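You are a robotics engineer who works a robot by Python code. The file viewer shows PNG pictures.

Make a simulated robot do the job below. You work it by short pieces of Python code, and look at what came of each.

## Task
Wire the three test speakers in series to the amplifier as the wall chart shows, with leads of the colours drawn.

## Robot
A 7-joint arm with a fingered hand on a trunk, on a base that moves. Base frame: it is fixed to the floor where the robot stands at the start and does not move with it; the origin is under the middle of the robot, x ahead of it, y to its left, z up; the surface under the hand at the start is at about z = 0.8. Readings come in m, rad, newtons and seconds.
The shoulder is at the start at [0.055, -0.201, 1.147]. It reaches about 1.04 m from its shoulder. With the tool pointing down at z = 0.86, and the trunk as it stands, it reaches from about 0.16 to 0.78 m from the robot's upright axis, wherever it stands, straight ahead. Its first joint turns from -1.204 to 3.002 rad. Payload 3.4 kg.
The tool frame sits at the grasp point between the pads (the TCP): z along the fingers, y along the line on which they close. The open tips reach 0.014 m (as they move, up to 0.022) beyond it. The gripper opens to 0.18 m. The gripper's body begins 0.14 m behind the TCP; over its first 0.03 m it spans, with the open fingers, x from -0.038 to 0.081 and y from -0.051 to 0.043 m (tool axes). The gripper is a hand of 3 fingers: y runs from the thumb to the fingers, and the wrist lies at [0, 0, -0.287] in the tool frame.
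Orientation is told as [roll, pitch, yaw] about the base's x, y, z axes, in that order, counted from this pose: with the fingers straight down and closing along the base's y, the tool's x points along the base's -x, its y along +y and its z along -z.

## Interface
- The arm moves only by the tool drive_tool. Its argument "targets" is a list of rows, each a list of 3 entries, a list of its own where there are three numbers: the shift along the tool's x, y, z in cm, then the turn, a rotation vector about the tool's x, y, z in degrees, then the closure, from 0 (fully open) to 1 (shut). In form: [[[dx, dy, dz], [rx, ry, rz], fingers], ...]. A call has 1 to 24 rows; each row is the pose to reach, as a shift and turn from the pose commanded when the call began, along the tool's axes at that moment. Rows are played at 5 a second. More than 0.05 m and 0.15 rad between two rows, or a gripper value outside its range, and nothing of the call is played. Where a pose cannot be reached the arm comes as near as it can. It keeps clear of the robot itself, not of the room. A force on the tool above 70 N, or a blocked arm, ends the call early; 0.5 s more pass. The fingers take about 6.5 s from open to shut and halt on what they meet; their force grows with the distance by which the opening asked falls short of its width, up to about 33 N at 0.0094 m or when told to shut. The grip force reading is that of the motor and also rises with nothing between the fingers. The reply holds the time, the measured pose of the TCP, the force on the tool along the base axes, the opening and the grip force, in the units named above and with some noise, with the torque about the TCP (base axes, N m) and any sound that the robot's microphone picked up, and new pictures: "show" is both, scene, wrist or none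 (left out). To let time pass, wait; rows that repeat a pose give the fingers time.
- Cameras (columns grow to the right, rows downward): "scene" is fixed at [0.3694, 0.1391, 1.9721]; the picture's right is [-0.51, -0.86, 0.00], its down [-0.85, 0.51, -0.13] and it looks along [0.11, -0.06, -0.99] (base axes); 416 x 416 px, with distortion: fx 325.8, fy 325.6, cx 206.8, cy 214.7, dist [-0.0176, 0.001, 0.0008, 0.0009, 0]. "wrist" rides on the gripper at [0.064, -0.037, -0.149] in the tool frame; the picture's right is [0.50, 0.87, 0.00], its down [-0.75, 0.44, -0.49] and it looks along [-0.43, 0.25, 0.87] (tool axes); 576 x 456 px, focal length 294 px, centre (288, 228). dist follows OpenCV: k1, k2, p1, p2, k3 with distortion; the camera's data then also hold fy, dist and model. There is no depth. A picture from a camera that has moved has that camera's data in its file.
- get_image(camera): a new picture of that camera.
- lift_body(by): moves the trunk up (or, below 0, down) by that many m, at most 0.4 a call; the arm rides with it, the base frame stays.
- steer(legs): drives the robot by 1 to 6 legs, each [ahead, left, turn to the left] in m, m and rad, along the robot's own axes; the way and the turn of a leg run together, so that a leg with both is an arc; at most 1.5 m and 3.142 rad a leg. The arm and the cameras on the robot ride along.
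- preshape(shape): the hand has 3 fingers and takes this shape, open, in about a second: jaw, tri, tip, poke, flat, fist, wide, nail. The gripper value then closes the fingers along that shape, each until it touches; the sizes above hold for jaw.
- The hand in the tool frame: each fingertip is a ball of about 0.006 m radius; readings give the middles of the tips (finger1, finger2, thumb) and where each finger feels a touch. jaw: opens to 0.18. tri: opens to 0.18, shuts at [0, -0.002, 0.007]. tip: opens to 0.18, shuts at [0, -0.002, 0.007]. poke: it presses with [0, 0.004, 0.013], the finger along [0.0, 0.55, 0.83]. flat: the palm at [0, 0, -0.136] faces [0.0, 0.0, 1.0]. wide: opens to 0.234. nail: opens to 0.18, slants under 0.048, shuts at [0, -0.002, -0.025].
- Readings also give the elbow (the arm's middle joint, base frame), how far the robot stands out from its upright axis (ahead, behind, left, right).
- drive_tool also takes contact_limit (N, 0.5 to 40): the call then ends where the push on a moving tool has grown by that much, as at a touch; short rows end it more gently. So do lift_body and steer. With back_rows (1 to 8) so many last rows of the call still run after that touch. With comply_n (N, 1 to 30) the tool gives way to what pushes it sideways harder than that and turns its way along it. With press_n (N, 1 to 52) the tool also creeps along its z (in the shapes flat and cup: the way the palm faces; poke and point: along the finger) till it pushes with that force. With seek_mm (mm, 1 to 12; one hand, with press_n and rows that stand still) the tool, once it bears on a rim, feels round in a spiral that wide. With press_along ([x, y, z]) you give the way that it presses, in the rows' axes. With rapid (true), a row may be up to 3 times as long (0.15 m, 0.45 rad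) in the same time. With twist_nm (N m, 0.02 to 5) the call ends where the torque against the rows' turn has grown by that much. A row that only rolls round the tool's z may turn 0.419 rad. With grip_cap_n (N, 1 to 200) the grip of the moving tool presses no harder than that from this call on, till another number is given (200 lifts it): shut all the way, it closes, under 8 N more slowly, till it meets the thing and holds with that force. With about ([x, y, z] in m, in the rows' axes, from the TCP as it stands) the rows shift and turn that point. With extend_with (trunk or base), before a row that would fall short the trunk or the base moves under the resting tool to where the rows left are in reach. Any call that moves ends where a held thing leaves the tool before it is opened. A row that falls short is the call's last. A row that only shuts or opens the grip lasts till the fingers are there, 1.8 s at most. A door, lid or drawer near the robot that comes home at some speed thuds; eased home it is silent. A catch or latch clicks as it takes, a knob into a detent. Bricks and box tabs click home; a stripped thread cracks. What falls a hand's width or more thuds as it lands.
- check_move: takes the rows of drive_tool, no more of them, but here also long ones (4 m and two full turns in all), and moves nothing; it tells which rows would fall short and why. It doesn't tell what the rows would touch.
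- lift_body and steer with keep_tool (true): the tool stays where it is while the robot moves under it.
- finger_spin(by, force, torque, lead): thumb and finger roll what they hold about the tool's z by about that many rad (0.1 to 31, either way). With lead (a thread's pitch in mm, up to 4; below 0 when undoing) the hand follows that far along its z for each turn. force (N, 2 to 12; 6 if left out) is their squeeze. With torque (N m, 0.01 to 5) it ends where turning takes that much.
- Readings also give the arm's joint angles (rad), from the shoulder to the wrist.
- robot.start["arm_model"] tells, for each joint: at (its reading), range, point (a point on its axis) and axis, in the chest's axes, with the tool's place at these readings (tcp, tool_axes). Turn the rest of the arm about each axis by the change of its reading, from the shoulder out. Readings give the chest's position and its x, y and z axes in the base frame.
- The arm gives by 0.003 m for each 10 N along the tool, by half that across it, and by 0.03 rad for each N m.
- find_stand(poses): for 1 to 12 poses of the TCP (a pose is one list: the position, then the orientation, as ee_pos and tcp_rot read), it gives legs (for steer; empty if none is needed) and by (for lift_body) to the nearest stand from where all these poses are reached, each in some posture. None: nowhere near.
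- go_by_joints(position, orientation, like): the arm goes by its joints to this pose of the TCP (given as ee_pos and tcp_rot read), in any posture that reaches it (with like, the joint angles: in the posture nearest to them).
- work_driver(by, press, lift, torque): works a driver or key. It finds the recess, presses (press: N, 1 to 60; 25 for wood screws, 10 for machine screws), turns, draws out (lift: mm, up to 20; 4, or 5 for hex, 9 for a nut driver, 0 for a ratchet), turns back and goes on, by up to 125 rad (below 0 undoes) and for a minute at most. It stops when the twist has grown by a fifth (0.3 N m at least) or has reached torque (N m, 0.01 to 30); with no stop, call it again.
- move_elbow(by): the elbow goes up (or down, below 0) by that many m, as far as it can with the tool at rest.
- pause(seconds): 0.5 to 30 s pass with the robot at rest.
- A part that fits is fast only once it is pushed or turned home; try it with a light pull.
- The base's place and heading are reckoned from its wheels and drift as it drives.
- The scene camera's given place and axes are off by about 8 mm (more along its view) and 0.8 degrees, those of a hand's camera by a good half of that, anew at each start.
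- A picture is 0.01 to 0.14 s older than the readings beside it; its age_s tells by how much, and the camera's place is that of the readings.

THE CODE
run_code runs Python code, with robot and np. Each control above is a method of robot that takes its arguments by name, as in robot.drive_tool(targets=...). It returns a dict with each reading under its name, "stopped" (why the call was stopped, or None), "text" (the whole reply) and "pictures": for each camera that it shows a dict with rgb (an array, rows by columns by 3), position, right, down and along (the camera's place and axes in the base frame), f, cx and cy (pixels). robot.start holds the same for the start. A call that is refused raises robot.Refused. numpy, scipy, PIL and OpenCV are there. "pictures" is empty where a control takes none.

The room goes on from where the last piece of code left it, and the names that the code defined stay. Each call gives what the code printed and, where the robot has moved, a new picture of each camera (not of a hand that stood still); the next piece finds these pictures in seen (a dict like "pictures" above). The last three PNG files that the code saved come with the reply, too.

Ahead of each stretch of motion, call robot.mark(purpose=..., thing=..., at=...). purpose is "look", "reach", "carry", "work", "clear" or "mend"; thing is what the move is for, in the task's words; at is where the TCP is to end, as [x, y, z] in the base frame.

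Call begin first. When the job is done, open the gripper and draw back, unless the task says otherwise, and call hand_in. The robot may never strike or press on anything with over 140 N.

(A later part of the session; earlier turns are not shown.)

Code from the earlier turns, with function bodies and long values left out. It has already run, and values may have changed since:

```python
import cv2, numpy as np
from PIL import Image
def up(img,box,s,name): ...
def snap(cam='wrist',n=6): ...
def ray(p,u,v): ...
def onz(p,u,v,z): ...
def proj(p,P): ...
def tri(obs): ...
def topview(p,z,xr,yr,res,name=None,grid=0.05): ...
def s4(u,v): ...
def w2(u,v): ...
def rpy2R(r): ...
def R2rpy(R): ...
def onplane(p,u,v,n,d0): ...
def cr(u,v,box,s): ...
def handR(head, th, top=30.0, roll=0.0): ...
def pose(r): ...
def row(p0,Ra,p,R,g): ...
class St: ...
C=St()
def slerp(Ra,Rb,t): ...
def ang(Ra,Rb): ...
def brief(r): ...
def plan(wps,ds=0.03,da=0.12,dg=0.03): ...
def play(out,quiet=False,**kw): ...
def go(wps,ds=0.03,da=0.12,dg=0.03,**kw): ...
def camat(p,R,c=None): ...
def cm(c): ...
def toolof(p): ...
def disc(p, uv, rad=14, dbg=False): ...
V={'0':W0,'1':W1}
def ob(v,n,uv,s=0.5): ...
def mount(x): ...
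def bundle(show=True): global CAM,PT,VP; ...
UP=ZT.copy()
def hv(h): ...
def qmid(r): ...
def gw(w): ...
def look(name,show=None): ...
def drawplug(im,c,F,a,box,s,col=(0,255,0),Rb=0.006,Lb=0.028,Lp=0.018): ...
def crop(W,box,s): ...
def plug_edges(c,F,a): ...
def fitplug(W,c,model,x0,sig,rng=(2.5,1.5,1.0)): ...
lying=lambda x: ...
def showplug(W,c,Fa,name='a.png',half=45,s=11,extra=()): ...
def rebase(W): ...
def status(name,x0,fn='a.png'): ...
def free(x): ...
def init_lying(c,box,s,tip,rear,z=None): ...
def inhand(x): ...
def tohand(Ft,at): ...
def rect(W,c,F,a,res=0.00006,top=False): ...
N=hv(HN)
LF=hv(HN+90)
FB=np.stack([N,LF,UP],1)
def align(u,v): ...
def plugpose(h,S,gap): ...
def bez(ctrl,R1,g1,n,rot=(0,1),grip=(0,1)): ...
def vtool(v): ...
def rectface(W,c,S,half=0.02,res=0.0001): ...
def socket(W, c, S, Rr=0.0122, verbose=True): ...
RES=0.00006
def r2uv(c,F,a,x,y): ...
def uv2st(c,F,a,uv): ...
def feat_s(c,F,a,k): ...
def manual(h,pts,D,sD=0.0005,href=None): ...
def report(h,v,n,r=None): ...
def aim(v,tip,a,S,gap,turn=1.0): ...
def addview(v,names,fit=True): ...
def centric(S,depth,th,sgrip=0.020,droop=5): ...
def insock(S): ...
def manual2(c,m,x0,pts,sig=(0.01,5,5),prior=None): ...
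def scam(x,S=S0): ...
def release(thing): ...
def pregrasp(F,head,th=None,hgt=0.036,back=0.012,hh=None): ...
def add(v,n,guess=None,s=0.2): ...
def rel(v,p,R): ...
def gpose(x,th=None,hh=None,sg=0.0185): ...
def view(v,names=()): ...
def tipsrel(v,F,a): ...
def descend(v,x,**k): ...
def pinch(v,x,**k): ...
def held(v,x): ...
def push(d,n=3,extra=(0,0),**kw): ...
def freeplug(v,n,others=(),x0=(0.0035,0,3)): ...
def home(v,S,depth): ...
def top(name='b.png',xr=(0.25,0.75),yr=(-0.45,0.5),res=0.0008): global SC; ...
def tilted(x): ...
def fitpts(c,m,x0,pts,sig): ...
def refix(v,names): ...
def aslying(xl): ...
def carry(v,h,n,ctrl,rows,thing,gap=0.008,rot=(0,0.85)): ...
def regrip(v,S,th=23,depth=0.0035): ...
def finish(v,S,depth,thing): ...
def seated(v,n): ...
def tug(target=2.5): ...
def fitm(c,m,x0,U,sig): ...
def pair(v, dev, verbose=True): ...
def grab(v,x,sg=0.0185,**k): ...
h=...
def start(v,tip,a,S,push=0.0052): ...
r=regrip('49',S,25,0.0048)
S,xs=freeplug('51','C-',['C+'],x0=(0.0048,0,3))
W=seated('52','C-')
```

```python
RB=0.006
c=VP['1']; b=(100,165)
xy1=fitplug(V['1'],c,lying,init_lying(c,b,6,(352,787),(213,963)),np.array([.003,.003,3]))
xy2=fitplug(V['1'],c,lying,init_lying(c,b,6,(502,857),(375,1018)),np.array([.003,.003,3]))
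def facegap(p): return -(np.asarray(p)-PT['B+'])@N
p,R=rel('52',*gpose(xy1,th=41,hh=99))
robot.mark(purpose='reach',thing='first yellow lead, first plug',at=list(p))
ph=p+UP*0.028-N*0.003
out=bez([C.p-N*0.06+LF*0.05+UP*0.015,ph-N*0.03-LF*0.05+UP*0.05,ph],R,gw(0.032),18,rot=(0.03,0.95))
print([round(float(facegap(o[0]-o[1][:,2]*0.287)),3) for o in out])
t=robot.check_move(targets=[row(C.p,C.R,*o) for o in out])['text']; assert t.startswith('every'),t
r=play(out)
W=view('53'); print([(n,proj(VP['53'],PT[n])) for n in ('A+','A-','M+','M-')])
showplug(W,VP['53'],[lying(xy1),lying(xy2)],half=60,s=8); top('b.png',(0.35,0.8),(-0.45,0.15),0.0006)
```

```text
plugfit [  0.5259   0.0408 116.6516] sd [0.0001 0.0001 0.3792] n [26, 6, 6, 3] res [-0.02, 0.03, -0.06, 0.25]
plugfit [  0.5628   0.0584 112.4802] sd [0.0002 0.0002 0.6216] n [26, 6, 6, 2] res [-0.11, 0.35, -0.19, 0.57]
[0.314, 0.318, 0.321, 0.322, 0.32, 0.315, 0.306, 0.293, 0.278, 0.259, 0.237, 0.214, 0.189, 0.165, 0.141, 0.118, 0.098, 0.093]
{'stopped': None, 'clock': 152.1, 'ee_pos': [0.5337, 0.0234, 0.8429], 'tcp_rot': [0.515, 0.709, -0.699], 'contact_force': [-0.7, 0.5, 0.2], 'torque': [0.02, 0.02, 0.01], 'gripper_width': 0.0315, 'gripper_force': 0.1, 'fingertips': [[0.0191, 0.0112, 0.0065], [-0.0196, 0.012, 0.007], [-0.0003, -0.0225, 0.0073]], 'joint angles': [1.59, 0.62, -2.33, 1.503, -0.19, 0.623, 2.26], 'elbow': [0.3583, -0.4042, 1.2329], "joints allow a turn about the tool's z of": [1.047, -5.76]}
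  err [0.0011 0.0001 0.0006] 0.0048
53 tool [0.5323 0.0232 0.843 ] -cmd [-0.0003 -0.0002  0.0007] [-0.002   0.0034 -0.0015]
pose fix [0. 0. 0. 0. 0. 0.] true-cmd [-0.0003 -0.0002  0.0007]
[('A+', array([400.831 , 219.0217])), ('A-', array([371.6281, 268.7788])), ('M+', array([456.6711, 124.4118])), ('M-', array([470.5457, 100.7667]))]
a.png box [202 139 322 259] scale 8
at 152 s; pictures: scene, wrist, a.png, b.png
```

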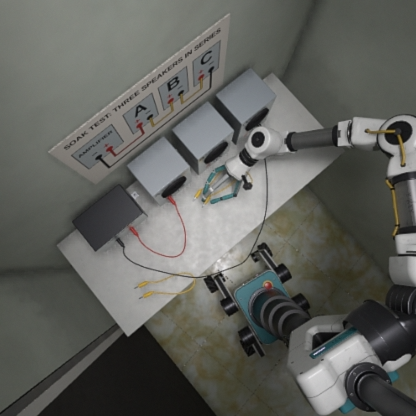

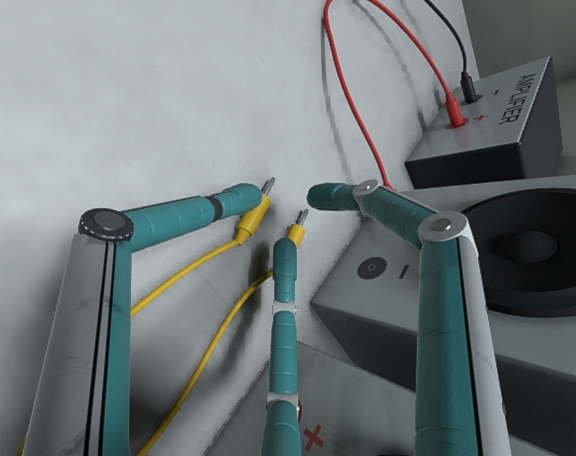

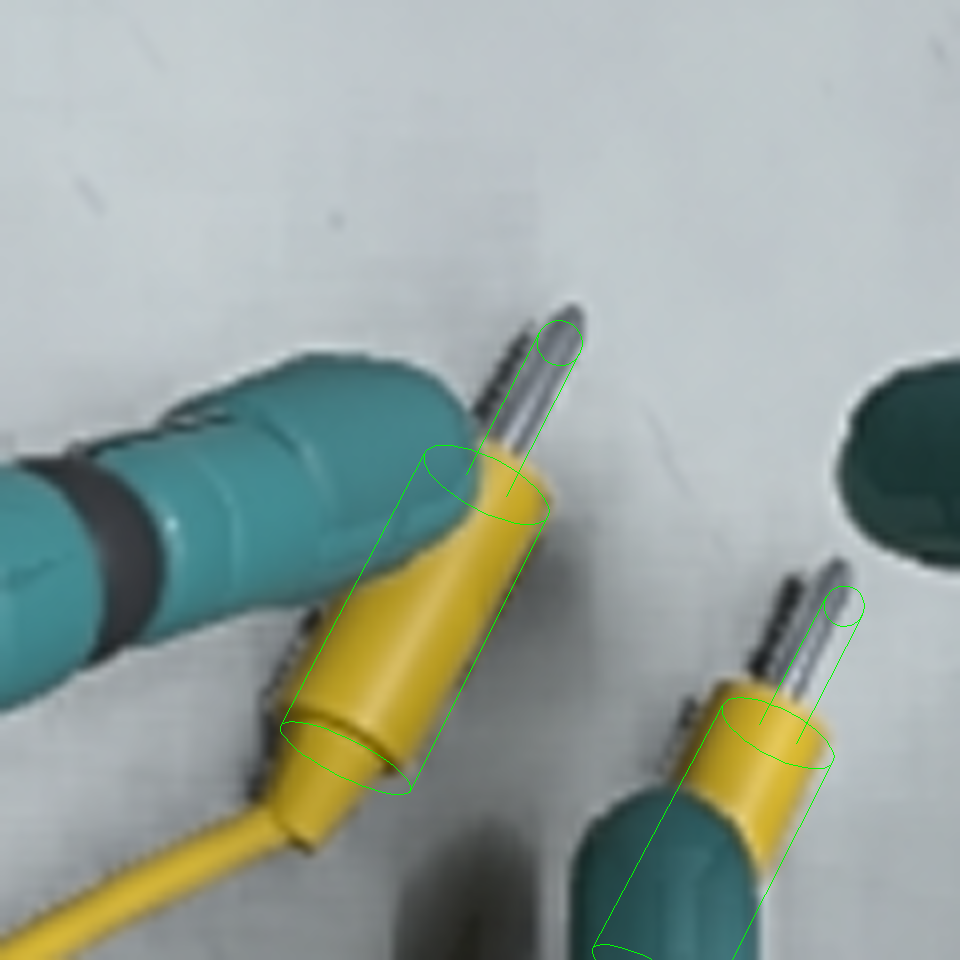

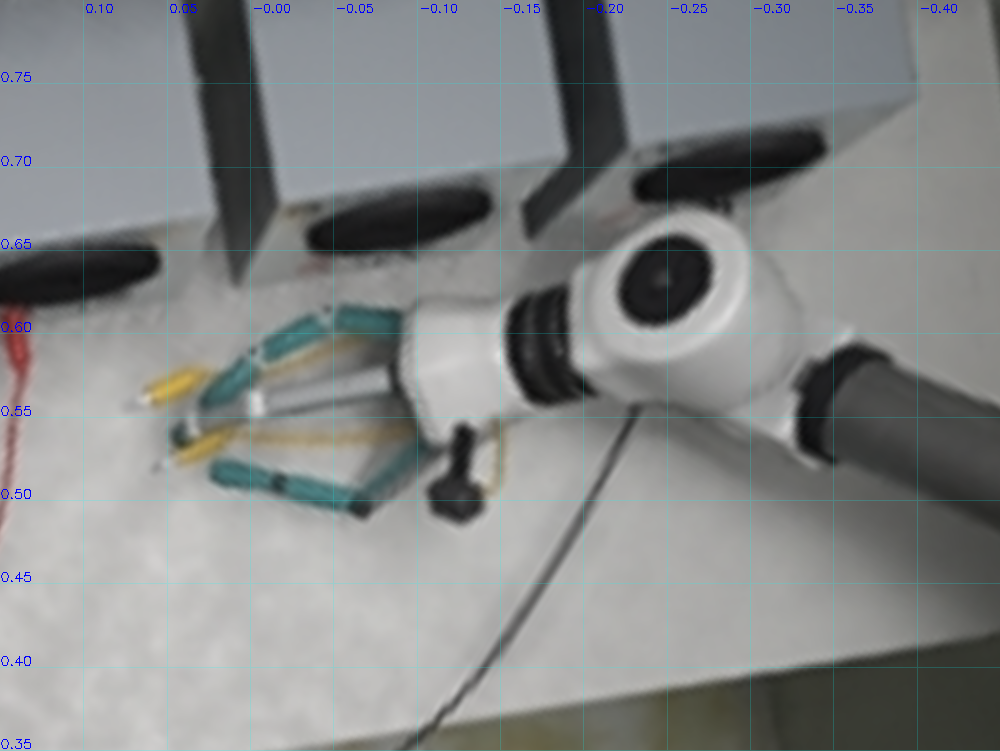

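```python
refix('53',['A-']); c=VP['53']; b=(202,139)
x=fitplug(W,c,lying,init_lying(c,b,8,(567,326),(340,745)),np.array([.003,.003,3]))
r=grab('53',x,th=42,hh=106.5)
W=view('54',['A-'])
x2=fitplug(W,VP['54'],lying,x,np.array([.003,.003,4]),rng=(4,2.5,1.5,1)); tipsrel('54',*lying(x2)); h,D=held('54',x2)
Image.fromarray(rect(W,CAM,*inhand(h))).save('a.png')
```

```text
socket R 0.0122 n 90 med 0.08 mm
fix [ 0.0009 -0.0005  0.0003  0.0001 -0.0002 -0.0006]
plugfit [  0.5259   0.0413 115.3822] sd [0.0001 0.0001 0.248 ] n [16, 12, 6, 3] res [-0.11, -0.07, 0.14, -0.39]
{'stopped': None, 'clock': 154.8, 'ee_pos': [0.533, 0.0241, 0.8165], 'tcp_rot': [0.507, 0.697, -0.572], 'contact_force': [-0.9, -1.7, 3.1], 'mean force': [-0.56, -0.64, 3.17], 'torque': [0.04, 0.03, 0.02], 'gripper_width': 0.0164, 'gripper_force': 5.9, 'fingertips': [[0.0058, 0.003, 0.0052], [-0.0094, 0.0066, 0.0063], [0.0005, -0.0124, 0.0058]], 'touch': [[0.0053, 0.001, 0.0104], [-0.0082, 0.0022, 0.0056], [-0.003, -0.0102, 0.0091]], 'joint angles': [1.475, 0.562, -2.224, 1.314, -0.325, 0.799, 2.248], 'elbow': [0.3638, -0.3825, 1.2013], "joints allow a turn about the tool's z of": [1.047, -5.585]}
  err [-0.0004 -0.0005  0.0024] 0.0048
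54 tool [0.534  0.0232 0.8163] -cmd [ 0.0005 -0.0014  0.0022] [-0.0035  0.0013 -0.001 ]
socket R 0.0121 n 44 med 0.06 mm
A- [-0.  -1.2  1.4]
pose fix [-0.0009  0.0002 -0.0007 -0.0003  0.0002  0.0004] true-cmd [-0.0004 -0.0012  0.0015]
plugfit [  0.5238   0.0413 112.4677] sd [0.0001 0.0001 0.4026] n [5, 12, 5, 2] res [-0.12, -0.03, 0.04, -0.36]
tips rel plug [[-11.9, -2.2, 11.3], [-19.8, -12.2, 2.2], [-18.6, 9.2, 1.8]]
h [ 0.0059 -0.0038  0.0214 42.1078 -5.8763] D 0.17798629077589584
angle to sight 59.0
at 155 s; pictures: scene, wrist, a.png
```

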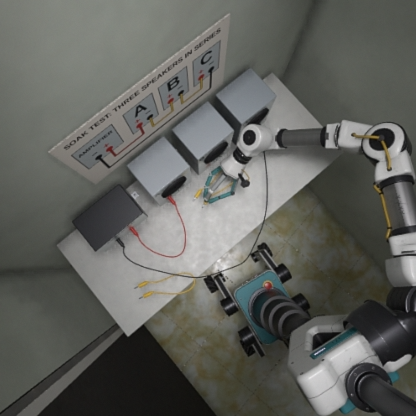

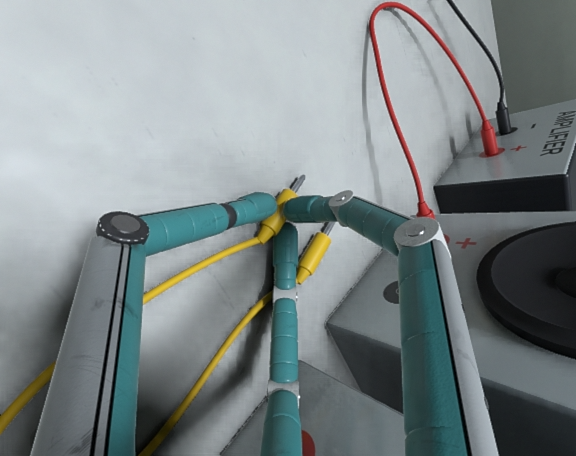

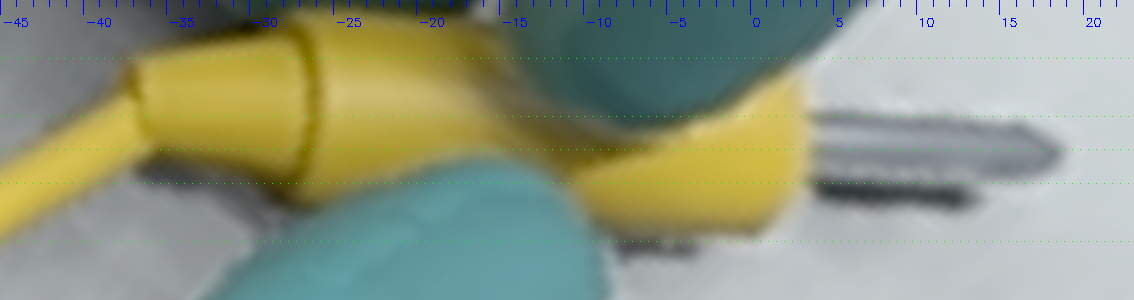

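```python
h=manual(h,[('c',138,105),('c',317,113),('e',680,235),('c',900,146),('c',1040,153),('crease',317,113),('front',808,140),('tip',1061,155)],D)
p1,R1=rel('54',*plugpose(h,PT['A-'],0.008))
ps=C.p.copy(); lift=plan([(ps+UP*0.003,None,None,1),(ps+UP*0.008,None,None,1)])
C.p=lift[-1][0]; out=lift+bez([C.p+UP*0.02-N*0.02+LF*0.02,p1-N*0.07-UP*0.003,p1],R1,None,22,rot=(0,0.85)); C.p=ps
t=robot.check_move(targets=[row(C.p,C.R,*o) for o in out])['text']; assert t.startswith('every'),t
robot.mark(purpose='carry',thing='first yellow lead, first plug to speaker A -',at=list(p1))
r=play(out)
W=view('55',['A-','A+']); pair('55','A'); report(h,'55','A-')
Image.fromarray(np.vstack([rect(V[v],CAM,*inhand(h)) for v in ('54','55')])).save('a.png'); top()
```

```text
h [ 0.0065 -0.0033  0.0208 42.3047 -9.5485] res [ 0.2 -0.4  0.2  0.1 -0.1 -0.1  0.1 -0.  -0.   0.  -0.6]
{'stopped': None, 'clock': 160.2, 'ee_pos': [0.5684, 0.0763, 0.8471], 'tcp_rot': [0.508, 0.693, -2.428], 'contact_force': [0.4, -0.6, 0.6], 'torque': [0.02, -0.01, -0.01], 'gripper_width': 0.0143, 'gripper_force': 3.3, 'fingertips': [[0.0074, 0.0043, 0.0049], [-0.0097, 0.007, 0.0075], [-0.0003, -0.0137, 0.0068]], 'touch': [None, [-0.0096, 0.002, 0.0077], [-0.0026, -0.0082, 0.0083]], 'joint angles': [0.871, 0.29, -1.604, 1.929, -0.002, -1.642, 2.644], 'elbow': [0.3068, -0.2806, 1.0092], "joints allow a turn about the tool's z of": [1.222, -6.283]}
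  err [-0.0005  0.0007 -0.0001] 0.0037
55 tool [0.5673 0.0741 0.8476] -cmd [-0.0016 -0.0015  0.0004] [-0.0011  0.0017 -0.0012]
socket R 0.0121 n 90 med 0.07 mm
A- [ 0.  -2.3 -0.6]
socket R 0.0121 n 81 med 0.05 mm
A+ [ 0.  -1.9 -0.6]
pose fix [ 0.0004  0.0018 -0.0003  0.0002  0.0001  0.0004] true-cmd [-0.0012  0.0003  0.0001]
55 A shift [ 0.3 -0.1 -0.3] res [ 0.01 -0.01 -0.02  0.01]
socket R 0.0120 n 90 med 0.08 mm
tip-socket (in,left,up) mm [-8.5  1.7 -1.3] axis yaw,pitch [-0.  0.]
fingers rel plug [[-10.8, 0.2, 12.4], [-19.6, -11.0, 2.2], [-17.8, 11.3, -2.3]]
angle to sight 60.9
angle to sight 60.9
at 160 s; pictures: scene, wrist, a.png, b.png
```

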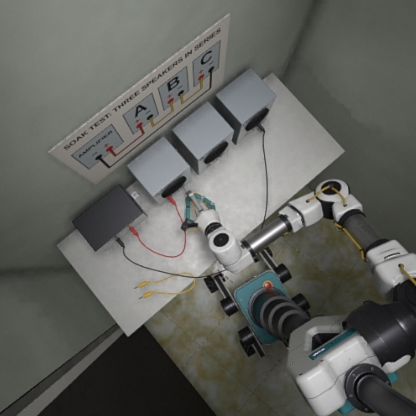

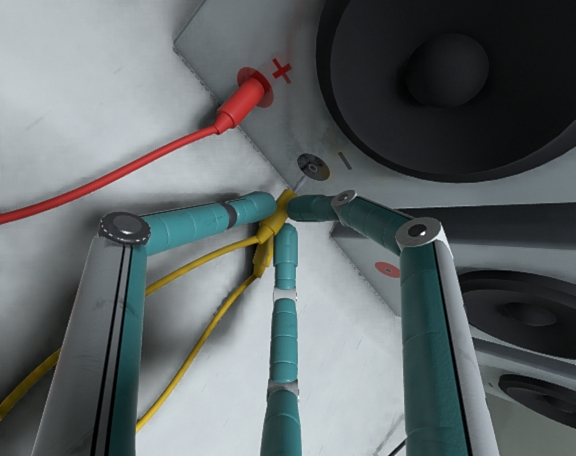

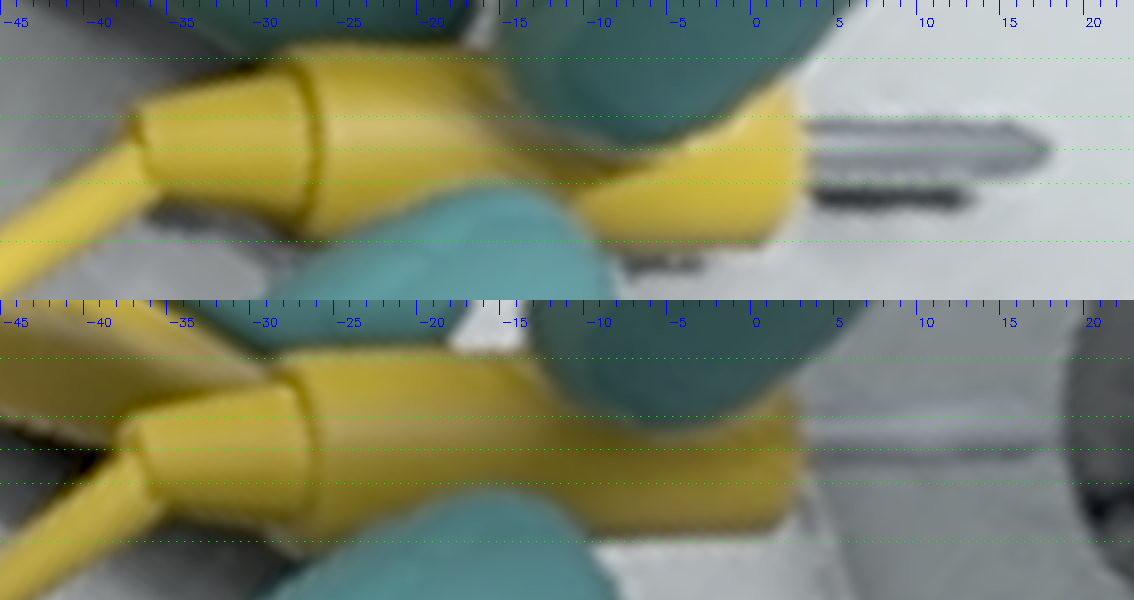

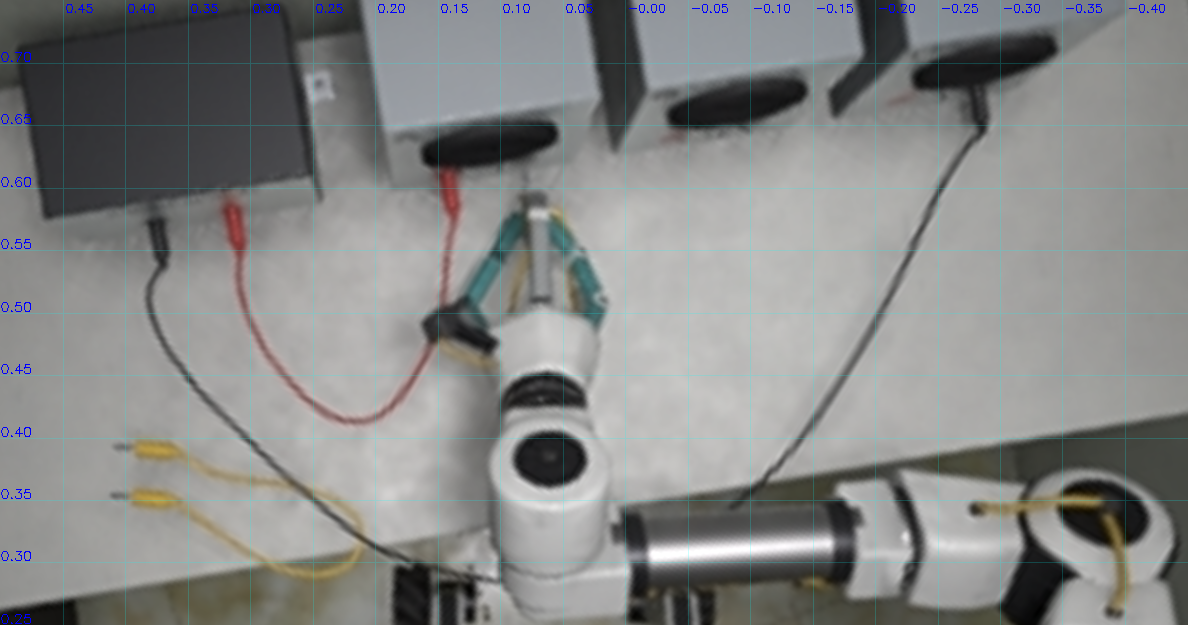

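```python
c=VP['55']
x2=fitplug(W,c,lying,init_lying(c,(0,0),1,(272,218),(263,261)),np.array([.004,.004,8]))
showplug(W,c,[lying(x2)],half=55,s=9)
F,a=lying(x2); print((F-PT['A-'])@FB,(F-a*0.0185-PT['A-'])@FB)
```

```text
plugfit [ 0.5728  0.054  33.4944] sd [0.0003 0.0002 0.59  ] n [18, 6, 5, 0] res [0.02, 0.02, -0.04, None]
a.png box [212 183 322 293] scale 9
[-0.0452 -0.0209 -0.0338] [-0.0621 -0.0283 -0.0338]
at 160 s; pictures: a.png
```

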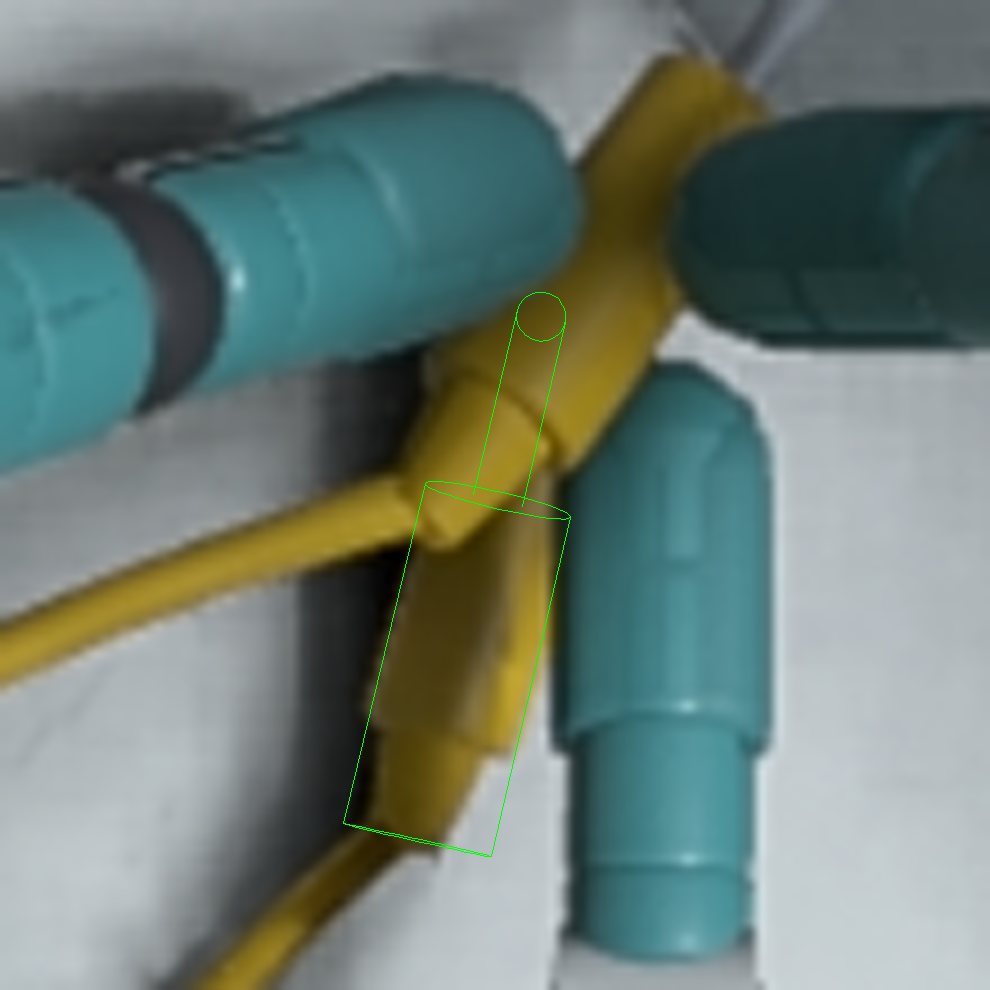

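```python
h=manual(h,[('c',140,160),('e',490,50),('e',300,55),('e',650,238),('e',750,233),('c',900,131),('crease',316,155),('boot',141,160),('front',807,138),('tip',1050,125)],D)
tip,a,S=report(h,'55','A-')
p1,R1=aim('55',tip,a,S,0.0018)
robot.mark(purpose='work',thing='yellow plug into speaker A -',at=list(p1+N*0.02))
r=go([(p1,R1,None,3)])
W=view('56',['A-','A+']); pair('56','A'); report(h,'56','A-')
Image.fromarray(np.vstack([rect(V[v],CAM,*inhand(h)) for v in ('55','56')])).save('a.png')
```

```text
h [ 0.0069 -0.0027  0.0205 43.9815 -7.7175] res [-0.3 -1.1 -0.2 -0.6 -0.8  0.5 -0.5 -0.4  1.4 -0.6 -0.1  0.3  0.3]
socket R 0.0120 n 90 med 0.08 mm
tip-socket (in,left,up) mm [-8.6  0.4 -0.3] axis yaw,pitch [-1.8  1.7]
fingers rel plug [[-10.3, 0.2, 12.1], [-19.2, -10.9, 1.9], [-18.2, 11.4, -2.1]]
{'stopped': None, 'clock': 161.4, 'ee_pos': [0.5753, 0.0748, 0.85], 'tcp_rot': [0.488, 0.668, -2.406], 'contact_force': [-0.3, 0.2, 0.8], 'torque': [-0.01, 0.02, 0.02], 'gripper_width': 0.0134, 'gripper_force': 3.1, 'fingertips': [[0.0064, 0.0023, 0.0044], [-0.0109, 0.0058, 0.0072], [-0.0003, -0.0137, 0.0068]], 'touch': [None, [-0.0073, 0.0027, 0.0073], [-0.0023, -0.0097, 0.0076]], 'joint angles': [0.888, 0.305, -1.581, 1.932, 0.049, -1.609, 2.599], 'elbow': [0.3145, -0.2872, 1.0134], "joints allow a turn about the tool's z of": [1.222, -6.283]}
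  err [-0.0008 -0.0004  0.0015] 0.0026
56 tool [0.5753 0.074  0.8486] -cmd [-0.0008 -0.0012  0.0001] [-0.0019  0.0014  0.0013]
socket R 0.0120 n 89 med 0.07 mm
A- [-0.  -1.4 -1. ]
socket R 0.0120 n 78 med 0.06 mm
A+ [-0.  -1.2 -1. ]
pose fix [ 0.0002  0.0012  0.0004  0.0002 -0.0001  0.0001] true-cmd [-0.0005 -0.      0.0005]
56 A shift [ 0.5 -0.1 -0.6] res [ 0.03 -0.02 -0.04  0.03]
socket R 0.0120 n 89 med 0.07 mm
tip-socket (in,left,up) mm [-1.3 -0.5  0.4] axis yaw,pitch [0.1 0. ]
fingers rel plug [[-11.8, 1.5, 10.9], [-20.5, -10.5, 0.9], [-18.2, 11.4, -2.1]]
angle to sight 61.4
angle to sight 61.4
at 161 s; pictures: scene, wrist, a.png
```

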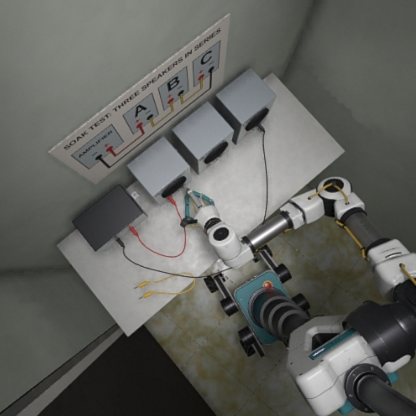

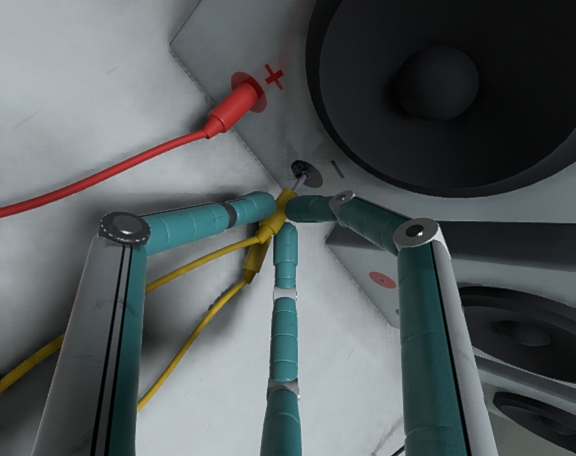

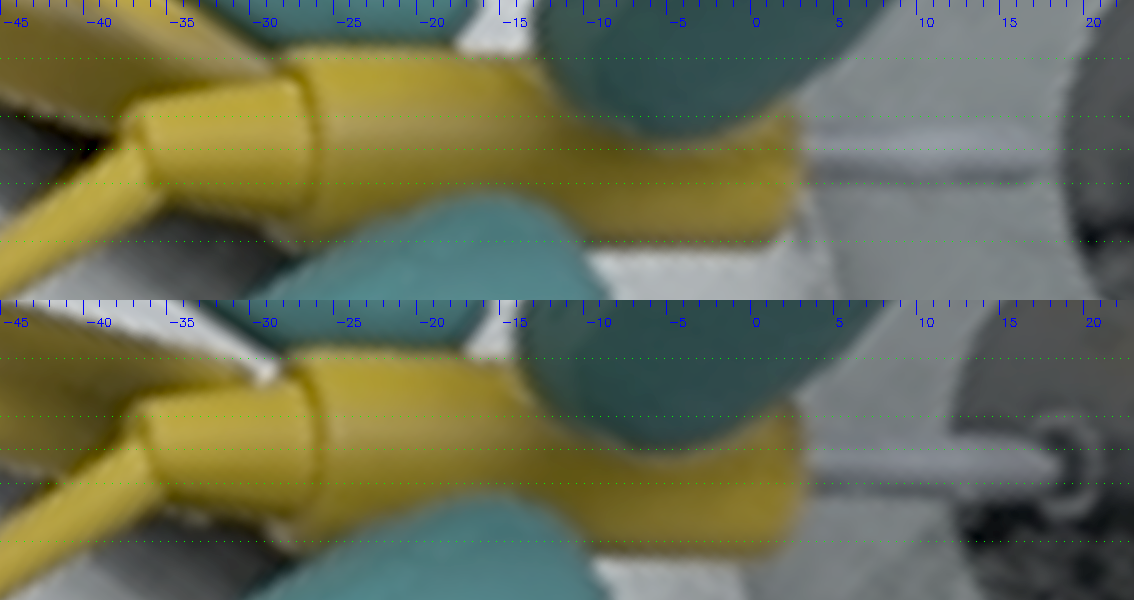

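```python
h=manual(h,[('c',145,148),('e',490,56),('e',320,48),('e',650,257),('e',750,260),('c',990,165),('crease',320,150),('boot',146,150),('front',810,160),('tip',1058,166)],D)
tip,a,S=report(h,'56','A-'); w=S-VP['56']['position']; S=S+w/np.linalg.norm(w)*0.0004
r=start('56',tip,a,S,0.0068)
def started(v,n,others=()):
    W=view(v,[n,*others]); tip,a,S=report(h,v,n)
    Image.fromarray(np.vstack([rect(W,CAM,*inhand(h)),rect(W,VP[v],*insock(S)([0.0035,0,0]))])).save('a.png')
    print('expect crease at',round((feat_s(VP[v],*insock(S)([0.0035,0,0]),'crease')+.045)/RES)); return S
S=started('57','A-',['A+'])
```

```text
h [ 0.007  -0.0034  0.0205 44.0378 -9.135 ] res [ 0.3 -0.6  0.8 -0.2  0.   0.  -0.4 -0.1  0.9 -0.4 -0.2  0.  -0.2]
socket R 0.0120 n 89 med 0.07 mm
tip-socket (in,left,up) mm [-1.1  0.7  0.4] axis yaw,pitch [1.5 0.1]
fingers rel plug [[-12.0, 1.4, 10.9], [-20.9, -10.6, 1.2], [-18.1, 11.1, -2.3]]
corr [ 0.3 -0.8 -0.7]
None force [-3.6134  0.8206  0.5   ] grip 6.0 0.014 None [0.3176, -0.2861, 1.0157]
57 tool [0.5815 0.0743 0.8485] -cmd [-0.0027 -0.0014  0.0007] [0.0004 0.0017 0.004 ]
socket R 0.0121 n 84 med 0.08 mm
A- [ 0.  -1.9 -1.2]
socket R 0.0121 n 78 med 0.08 mm
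A+ [ 0.  -1.4 -1.2]
pose fix [ 0.0007  0.0013 -0.      0.0001 -0.      0.0002] true-cmd [-0.002  -0.0001  0.0006]
socket R 0.0120 n 82 med 0.06 mm
tip-socket (in,left,up) mm [ 5.6  0.2 -0.1] axis yaw,pitch [1.7 0.1]
fingers rel plug [[-12.1, -0.0, 9.7], [-21.2, -9.2, 1.6], [-18.1, 11.1, -2.3]]
angle to sight 62.1
angle to sight 61.7
expect crease at 319
at 163 s; pictures: scene, wrist, a.png
```

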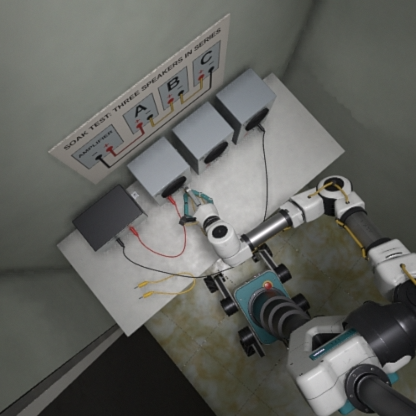

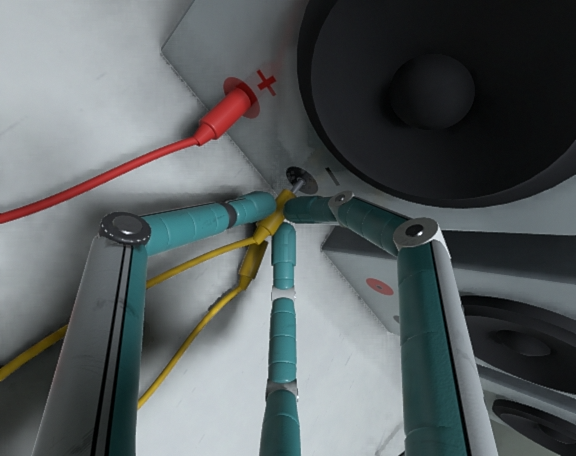

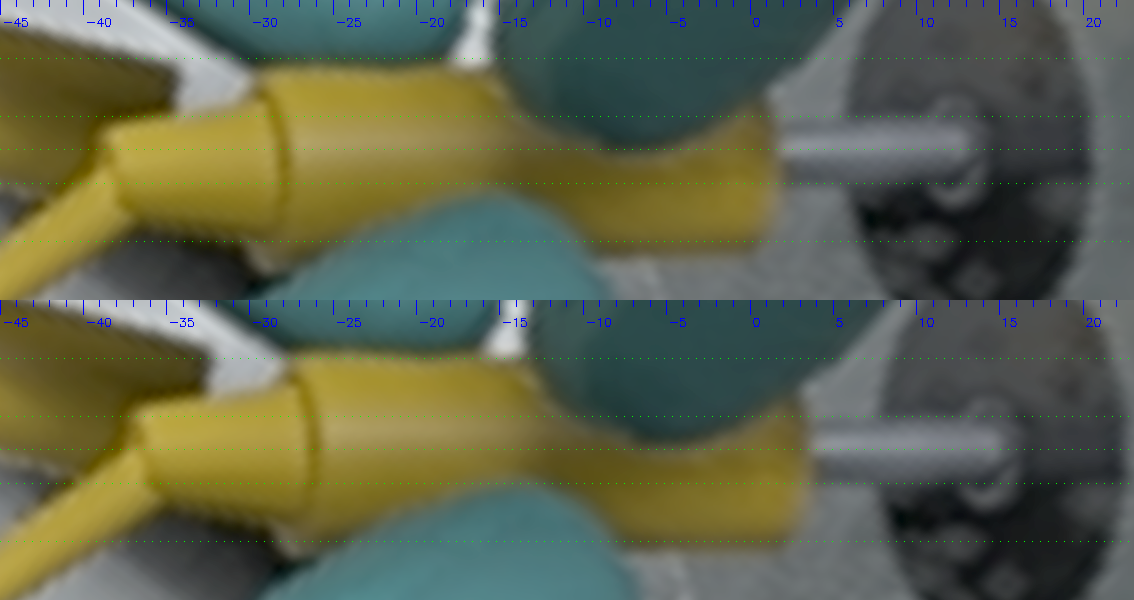

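```python
def freeplug(v,n,others=()):
    W=view(v,[n,*others]); c=VP[v]; uv,S=socket(W,c,PT[n],Rr=0.012); m=insock(S); xs=[0.004,0,2]
    tipsrel(v,*m(xs)); print('expect crease at',round((feat_s(c,*m(xs),'crease')+.045)/RES),'front',round((feat_s(c,*m(xs),'front')+.045)/RES))
    Image.fromarray(rect(W,c,*m(xs))).save('a.png'); return S
r=regrip('56',S,24,0.004)
S=freeplug('58','A-',['A+'])
```

```text
None [0.2635, -0.3232, 0.9756] [0.728, 0.401, -1.658, 1.845, -0.504, -1.344, 2.683] None
58 tool [0.5754 0.0754 0.8399] -cmd [-0.0002 -0.0001 -0.0007] [ 0.0007  0.0004 -0.0004]
socket R 0.0119 n 53 med 0.06 mm
A- [ 0.  -0.2 -1.2]
socket R 0.0120 n 77 med 0.05 mm
A+ [ 0.  -0.4 -1.3]
pose fix [-0.0002  0.0003  0.0013  0.0006 -0.0002 -0.0003] true-cmd [-0.0005  0.0002  0.0007]
socket R 0.0119 n 53 med 0.06 mm
tips rel plug [[-10.4, 0.1, 16.3], [-22.1, -15.7, -8.5], [-22.4, 16.4, -7.6]]
expect crease at 363 front 858
angle to sight 41.7
at 166 s; pictures: scene, wrist, a.png
```

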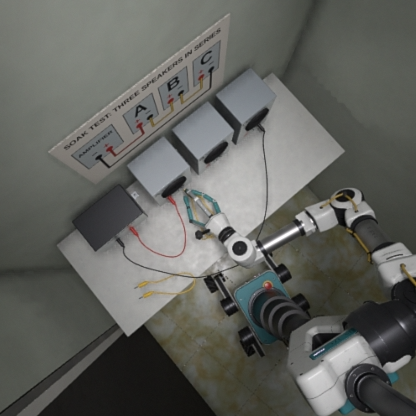

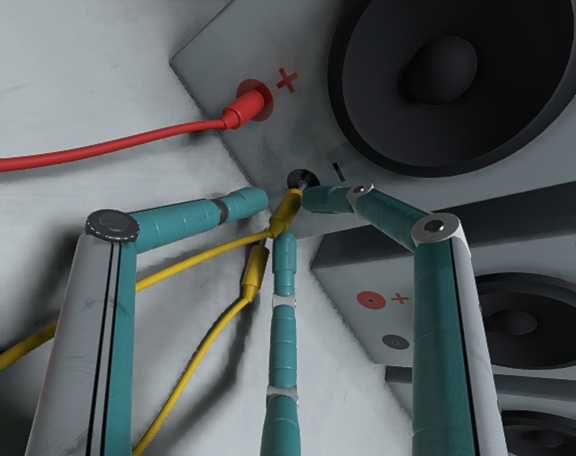

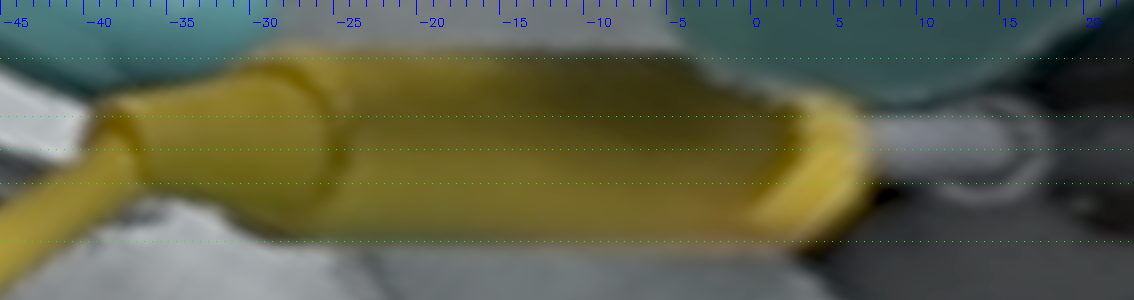

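```python
def tug():
    f=-(np.array(C.last.get('mean force',C.last['contact_force']))@N)
    r=go([(C.p-N*(f*0.0005+0.0037),None,None,2),(None,None,None,2)],quiet=True)
    f=np.array(r['mean force'])@FB; print('pull',f,r.get('heard')); return f[0]
ok=finish('58',S,0.004,'yellow plug in speaker A -')
W=seated('59','A-'); up(W['rgb'],(160,150,330,320),6,'c.png')
```

```text
grip centre [-32.9   0.1  -1. ]
force [-0.2155 -0.4298  0.87  ] grip 9.2 [[0.0075, 0.0049, 0.0048], [-0.0066, 0.006, 0.0059], [-0.0001, -0.0134, 0.006]] [[0.0054, 0.0024, 0.0077], [-0.0043, 0.0023, 0.005], [-0.0006, -0.009, 0.0051]]
None force [-11.8404  -2.4399   4.85  ] grip 14.1 0.0182 heard snap elbow [0.2654, -0.3142, 0.9778]
pull [ 1.4605 -0.2395  1.9   ] None
{'stopped': None, 'clock': 172.5, 'ee_pos': [0.5669, 0.0718, 0.8776], 'tcp_rot': [0.842, 0.913, -2.019], 'contact_force': [0.3, -0.1, 0.0], 'torque': [-0.02, 0.01, 0.01], 'gripper_width': 0.0347, 'gripper_force': 0.0, 'fingertips': [[0.0197, 0.0124, 0.0067], [-0.0196, 0.0111, 0.0076], [-0.0002, -0.0227, 0.007]], 'joint angles': [0.737, 0.414, -1.625, 1.951, -0.471, -1.41, 2.609], 'elbow': [0.2636, -0.3268, 0.9812], "joints allow a turn about the tool's z of": [1.222, -6.283]}
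  err [ 0.0004 -0.002   0.0007] 0.003
59 tool [0.5668 0.0717 0.8762] -cmd [ 0.0004 -0.0021 -0.0007] [ 0.0005 -0.0012  0.    ]
socket R 0.0120 n 63 med 0.06 mm
A- [ 0.  -1.1 -1.6]
pose fix [ 0.0008  0.0008  0.0008  0.0002 -0.0004  0.0002] true-cmd [ 0.0011 -0.0013  0.0001]
angle to sight 42.2
at 173 s; pictures: scene, wrist, a.png, b.png, c.png
```

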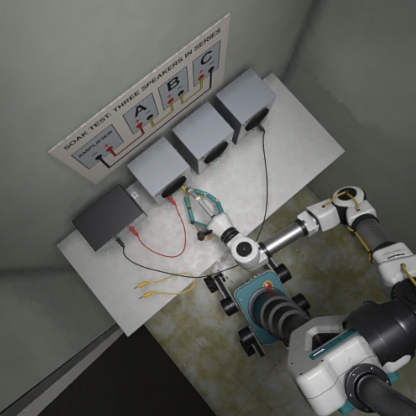

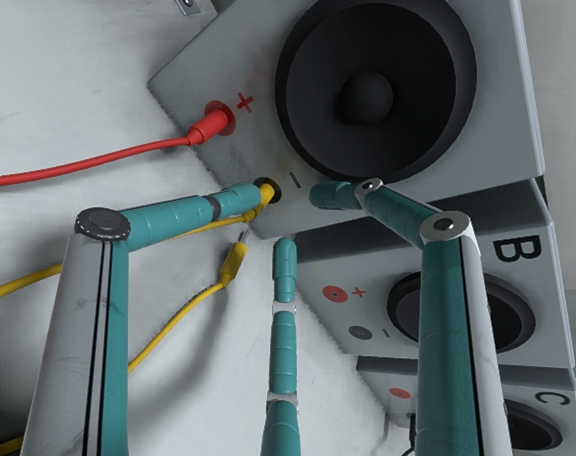

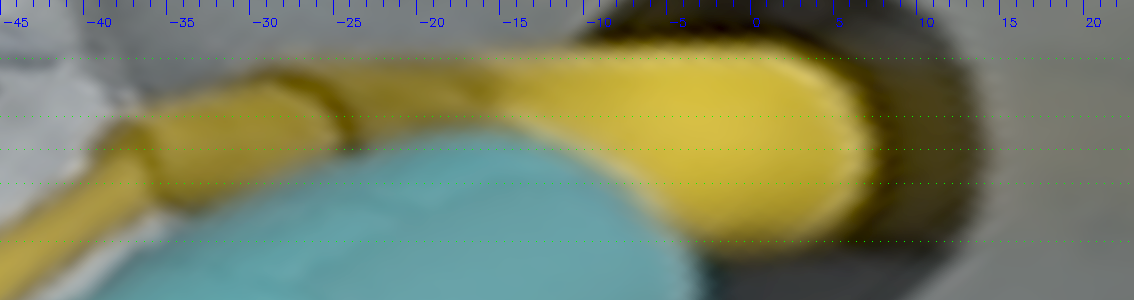

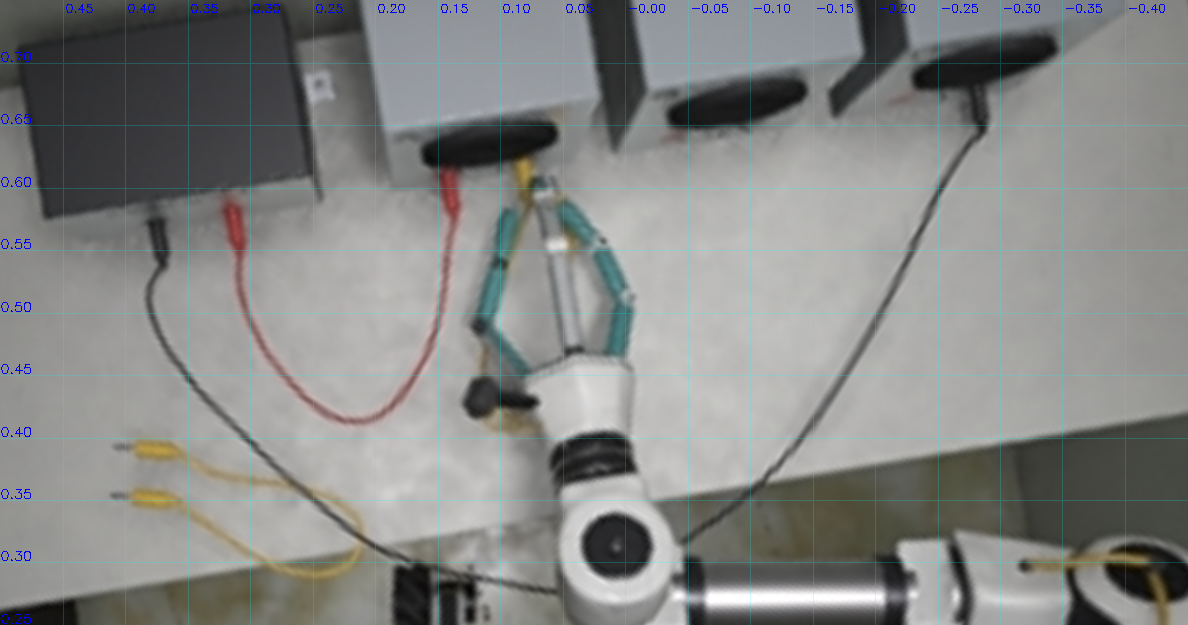

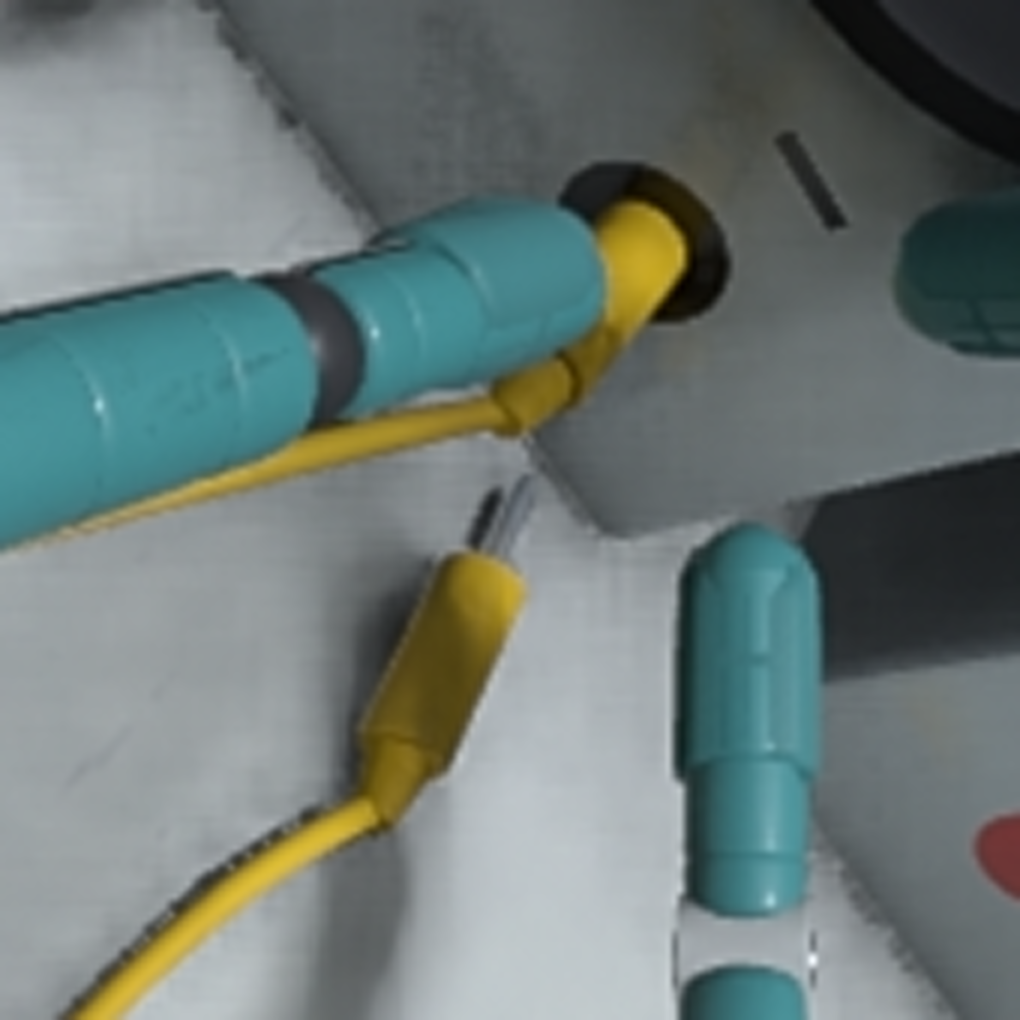

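```python
c=VP['59']; b=(160,150)
x=fitplug(W,c,lying,init_lying(c,b,6,(527,487),(405,755)),np.array([.003,.003,3]))
F,a=lying(x); print((F-PT['A-'])@FB,(F-a*0.0185-PT['A-'])@FB)
p,R=gpose(x,th=35)
for w in (0.026,0.018):
    rr=w/2+0.0062; tips=np.array([[.866*rr,.5*rr,.007],[-.866*rr,.5*rr,.007],[0,-rr,.007],[0,-rr-.027,-.026],[.866*(rr+.027),.5*(rr+.027),-.026]])
    print(((p+tips@R.T-PT['A-'])@FB*1000).round(0).tolist())
Image.fromarray(rect(W,c,F,a)).save('a.png')
PT['B-']=PT['B+']-LF*0.06; pair('59','B'); pair('58','B');
```

```text
plugfit [ 0.5928  0.0511 19.8786] sd [0.0001 0.0001 0.2969] n [26, 12, 8, 3] res [-0.13, -0.07, 0.05, -0.22]
[-0.026  -0.0271 -0.0338] [-0.0442 -0.0304 -0.0338]
[[-30.0, -28.0, -13.0], [-43.0, -47.0, -36.0], [-49.0, -14.0, -36.0], [-87.0, 3.0, -28.0], [-41.0, -30.0, 28.0]]
[[-32.0, -28.0, -16.0], [-42.0, -43.0, -35.0], [-47.0, -17.0, -35.0], [-85.0, -1.0, -27.0], [-43.0, -30.0, 25.0]]
angle to sight 59.2
59 B shift [ 0.6 -0.2 -0.5] res [-0.01  0.01  0.01 -0.01]
58 B shift [ 0.5 -0.5 -0.5] res [-0.04  0.02  0.05 -0.03]
at 173 s; pictures: a.png
```

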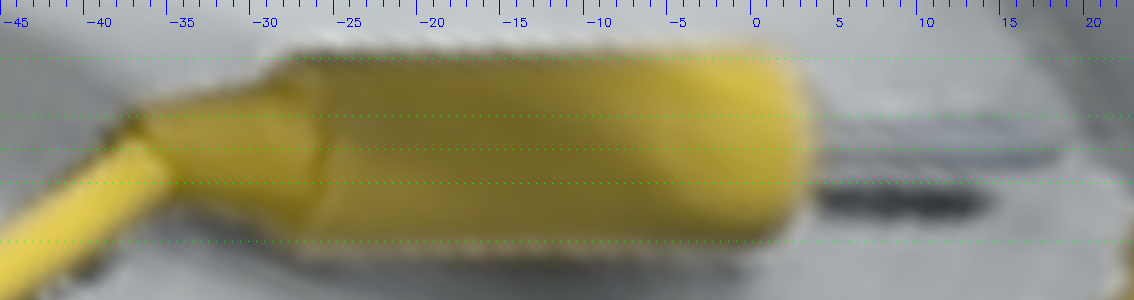

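```python
TH=35
p,R=rel('59',*gpose(x))
robot.mark(purpose='reach',thing='first yellow lead, second plug',at=list(p))
ph=p+UP*0.012
r=play(bez([C.p-LF*0.03-N*0.003,ph+UP*0.035-LF*0.012-N*0.004,ph],R,gw(0.028),7,rot=(0,0.8),grip=(0,0.3)))
W=view('60',['A-','A+'])
x=fitplug(W,VP['60'],lying,x,np.array([.003,.003,3])); tipsrel('60',*lying(x))
Image.fromarray(rect(W,VP['60'],*lying(x))).save('a.png')
```

```text
{'stopped': None, 'clock': 174.5, 'ee_pos': [0.5719, 0.0449, 0.8305], 'tcp_rot': [0.613, 0.787, -2.013], 'contact_force': [-0.2, -0.5, 0.2], 'torque': [0.0, -0.01, 0.03], 'gripper_width': 0.0296, 'gripper_force': 0.1, 'fingertips': [[0.018, 0.0102, 0.0071], [-0.0178, 0.0096, 0.0073], [0.0003, -0.0208, 0.0073]], 'joint angles': [0.799, 0.572, -1.62, 2.002, -0.206, -1.161, 2.485], 'elbow': [0.2648, -0.383, 1.0121], "joints allow a turn about the tool's z of": [1.745, -6.283]}
  err [-0.0006 -0.0005  0.0037] 0.0045
60 tool [0.5711 0.0449 0.8291] -cmd [-0.0015 -0.0005  0.0022] [ 0.0006  0.0022 -0.0019]
socket R 0.0121 n 79 med 0.05 mm
A- [ 0.  -0.2 -1.1]
socket R 0.0121 n 79 med 0.04 mm
A+ [-0.  -0.1 -1.2]
pose fix [ 0.0002  0.0003  0.0009  0.0008 -0.0001 -0.0003] true-cmd [-0.0012 -0.0003  0.0032]
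plugfit [ 0.5926  0.0509 20.5899] sd [0.0001 0.0001 0.2261] n [17, 12, 9, 3] res [0.05, -0.01, 0.08, -0.22]
tips rel plug [[-4.2, 2.0, 37.2], [-22.3, -15.1, 11.5], [-21.5, 20.3, 11.9]]
angle to sight 53.5
at 175 s; pictures: scene, wrist, a.png
```

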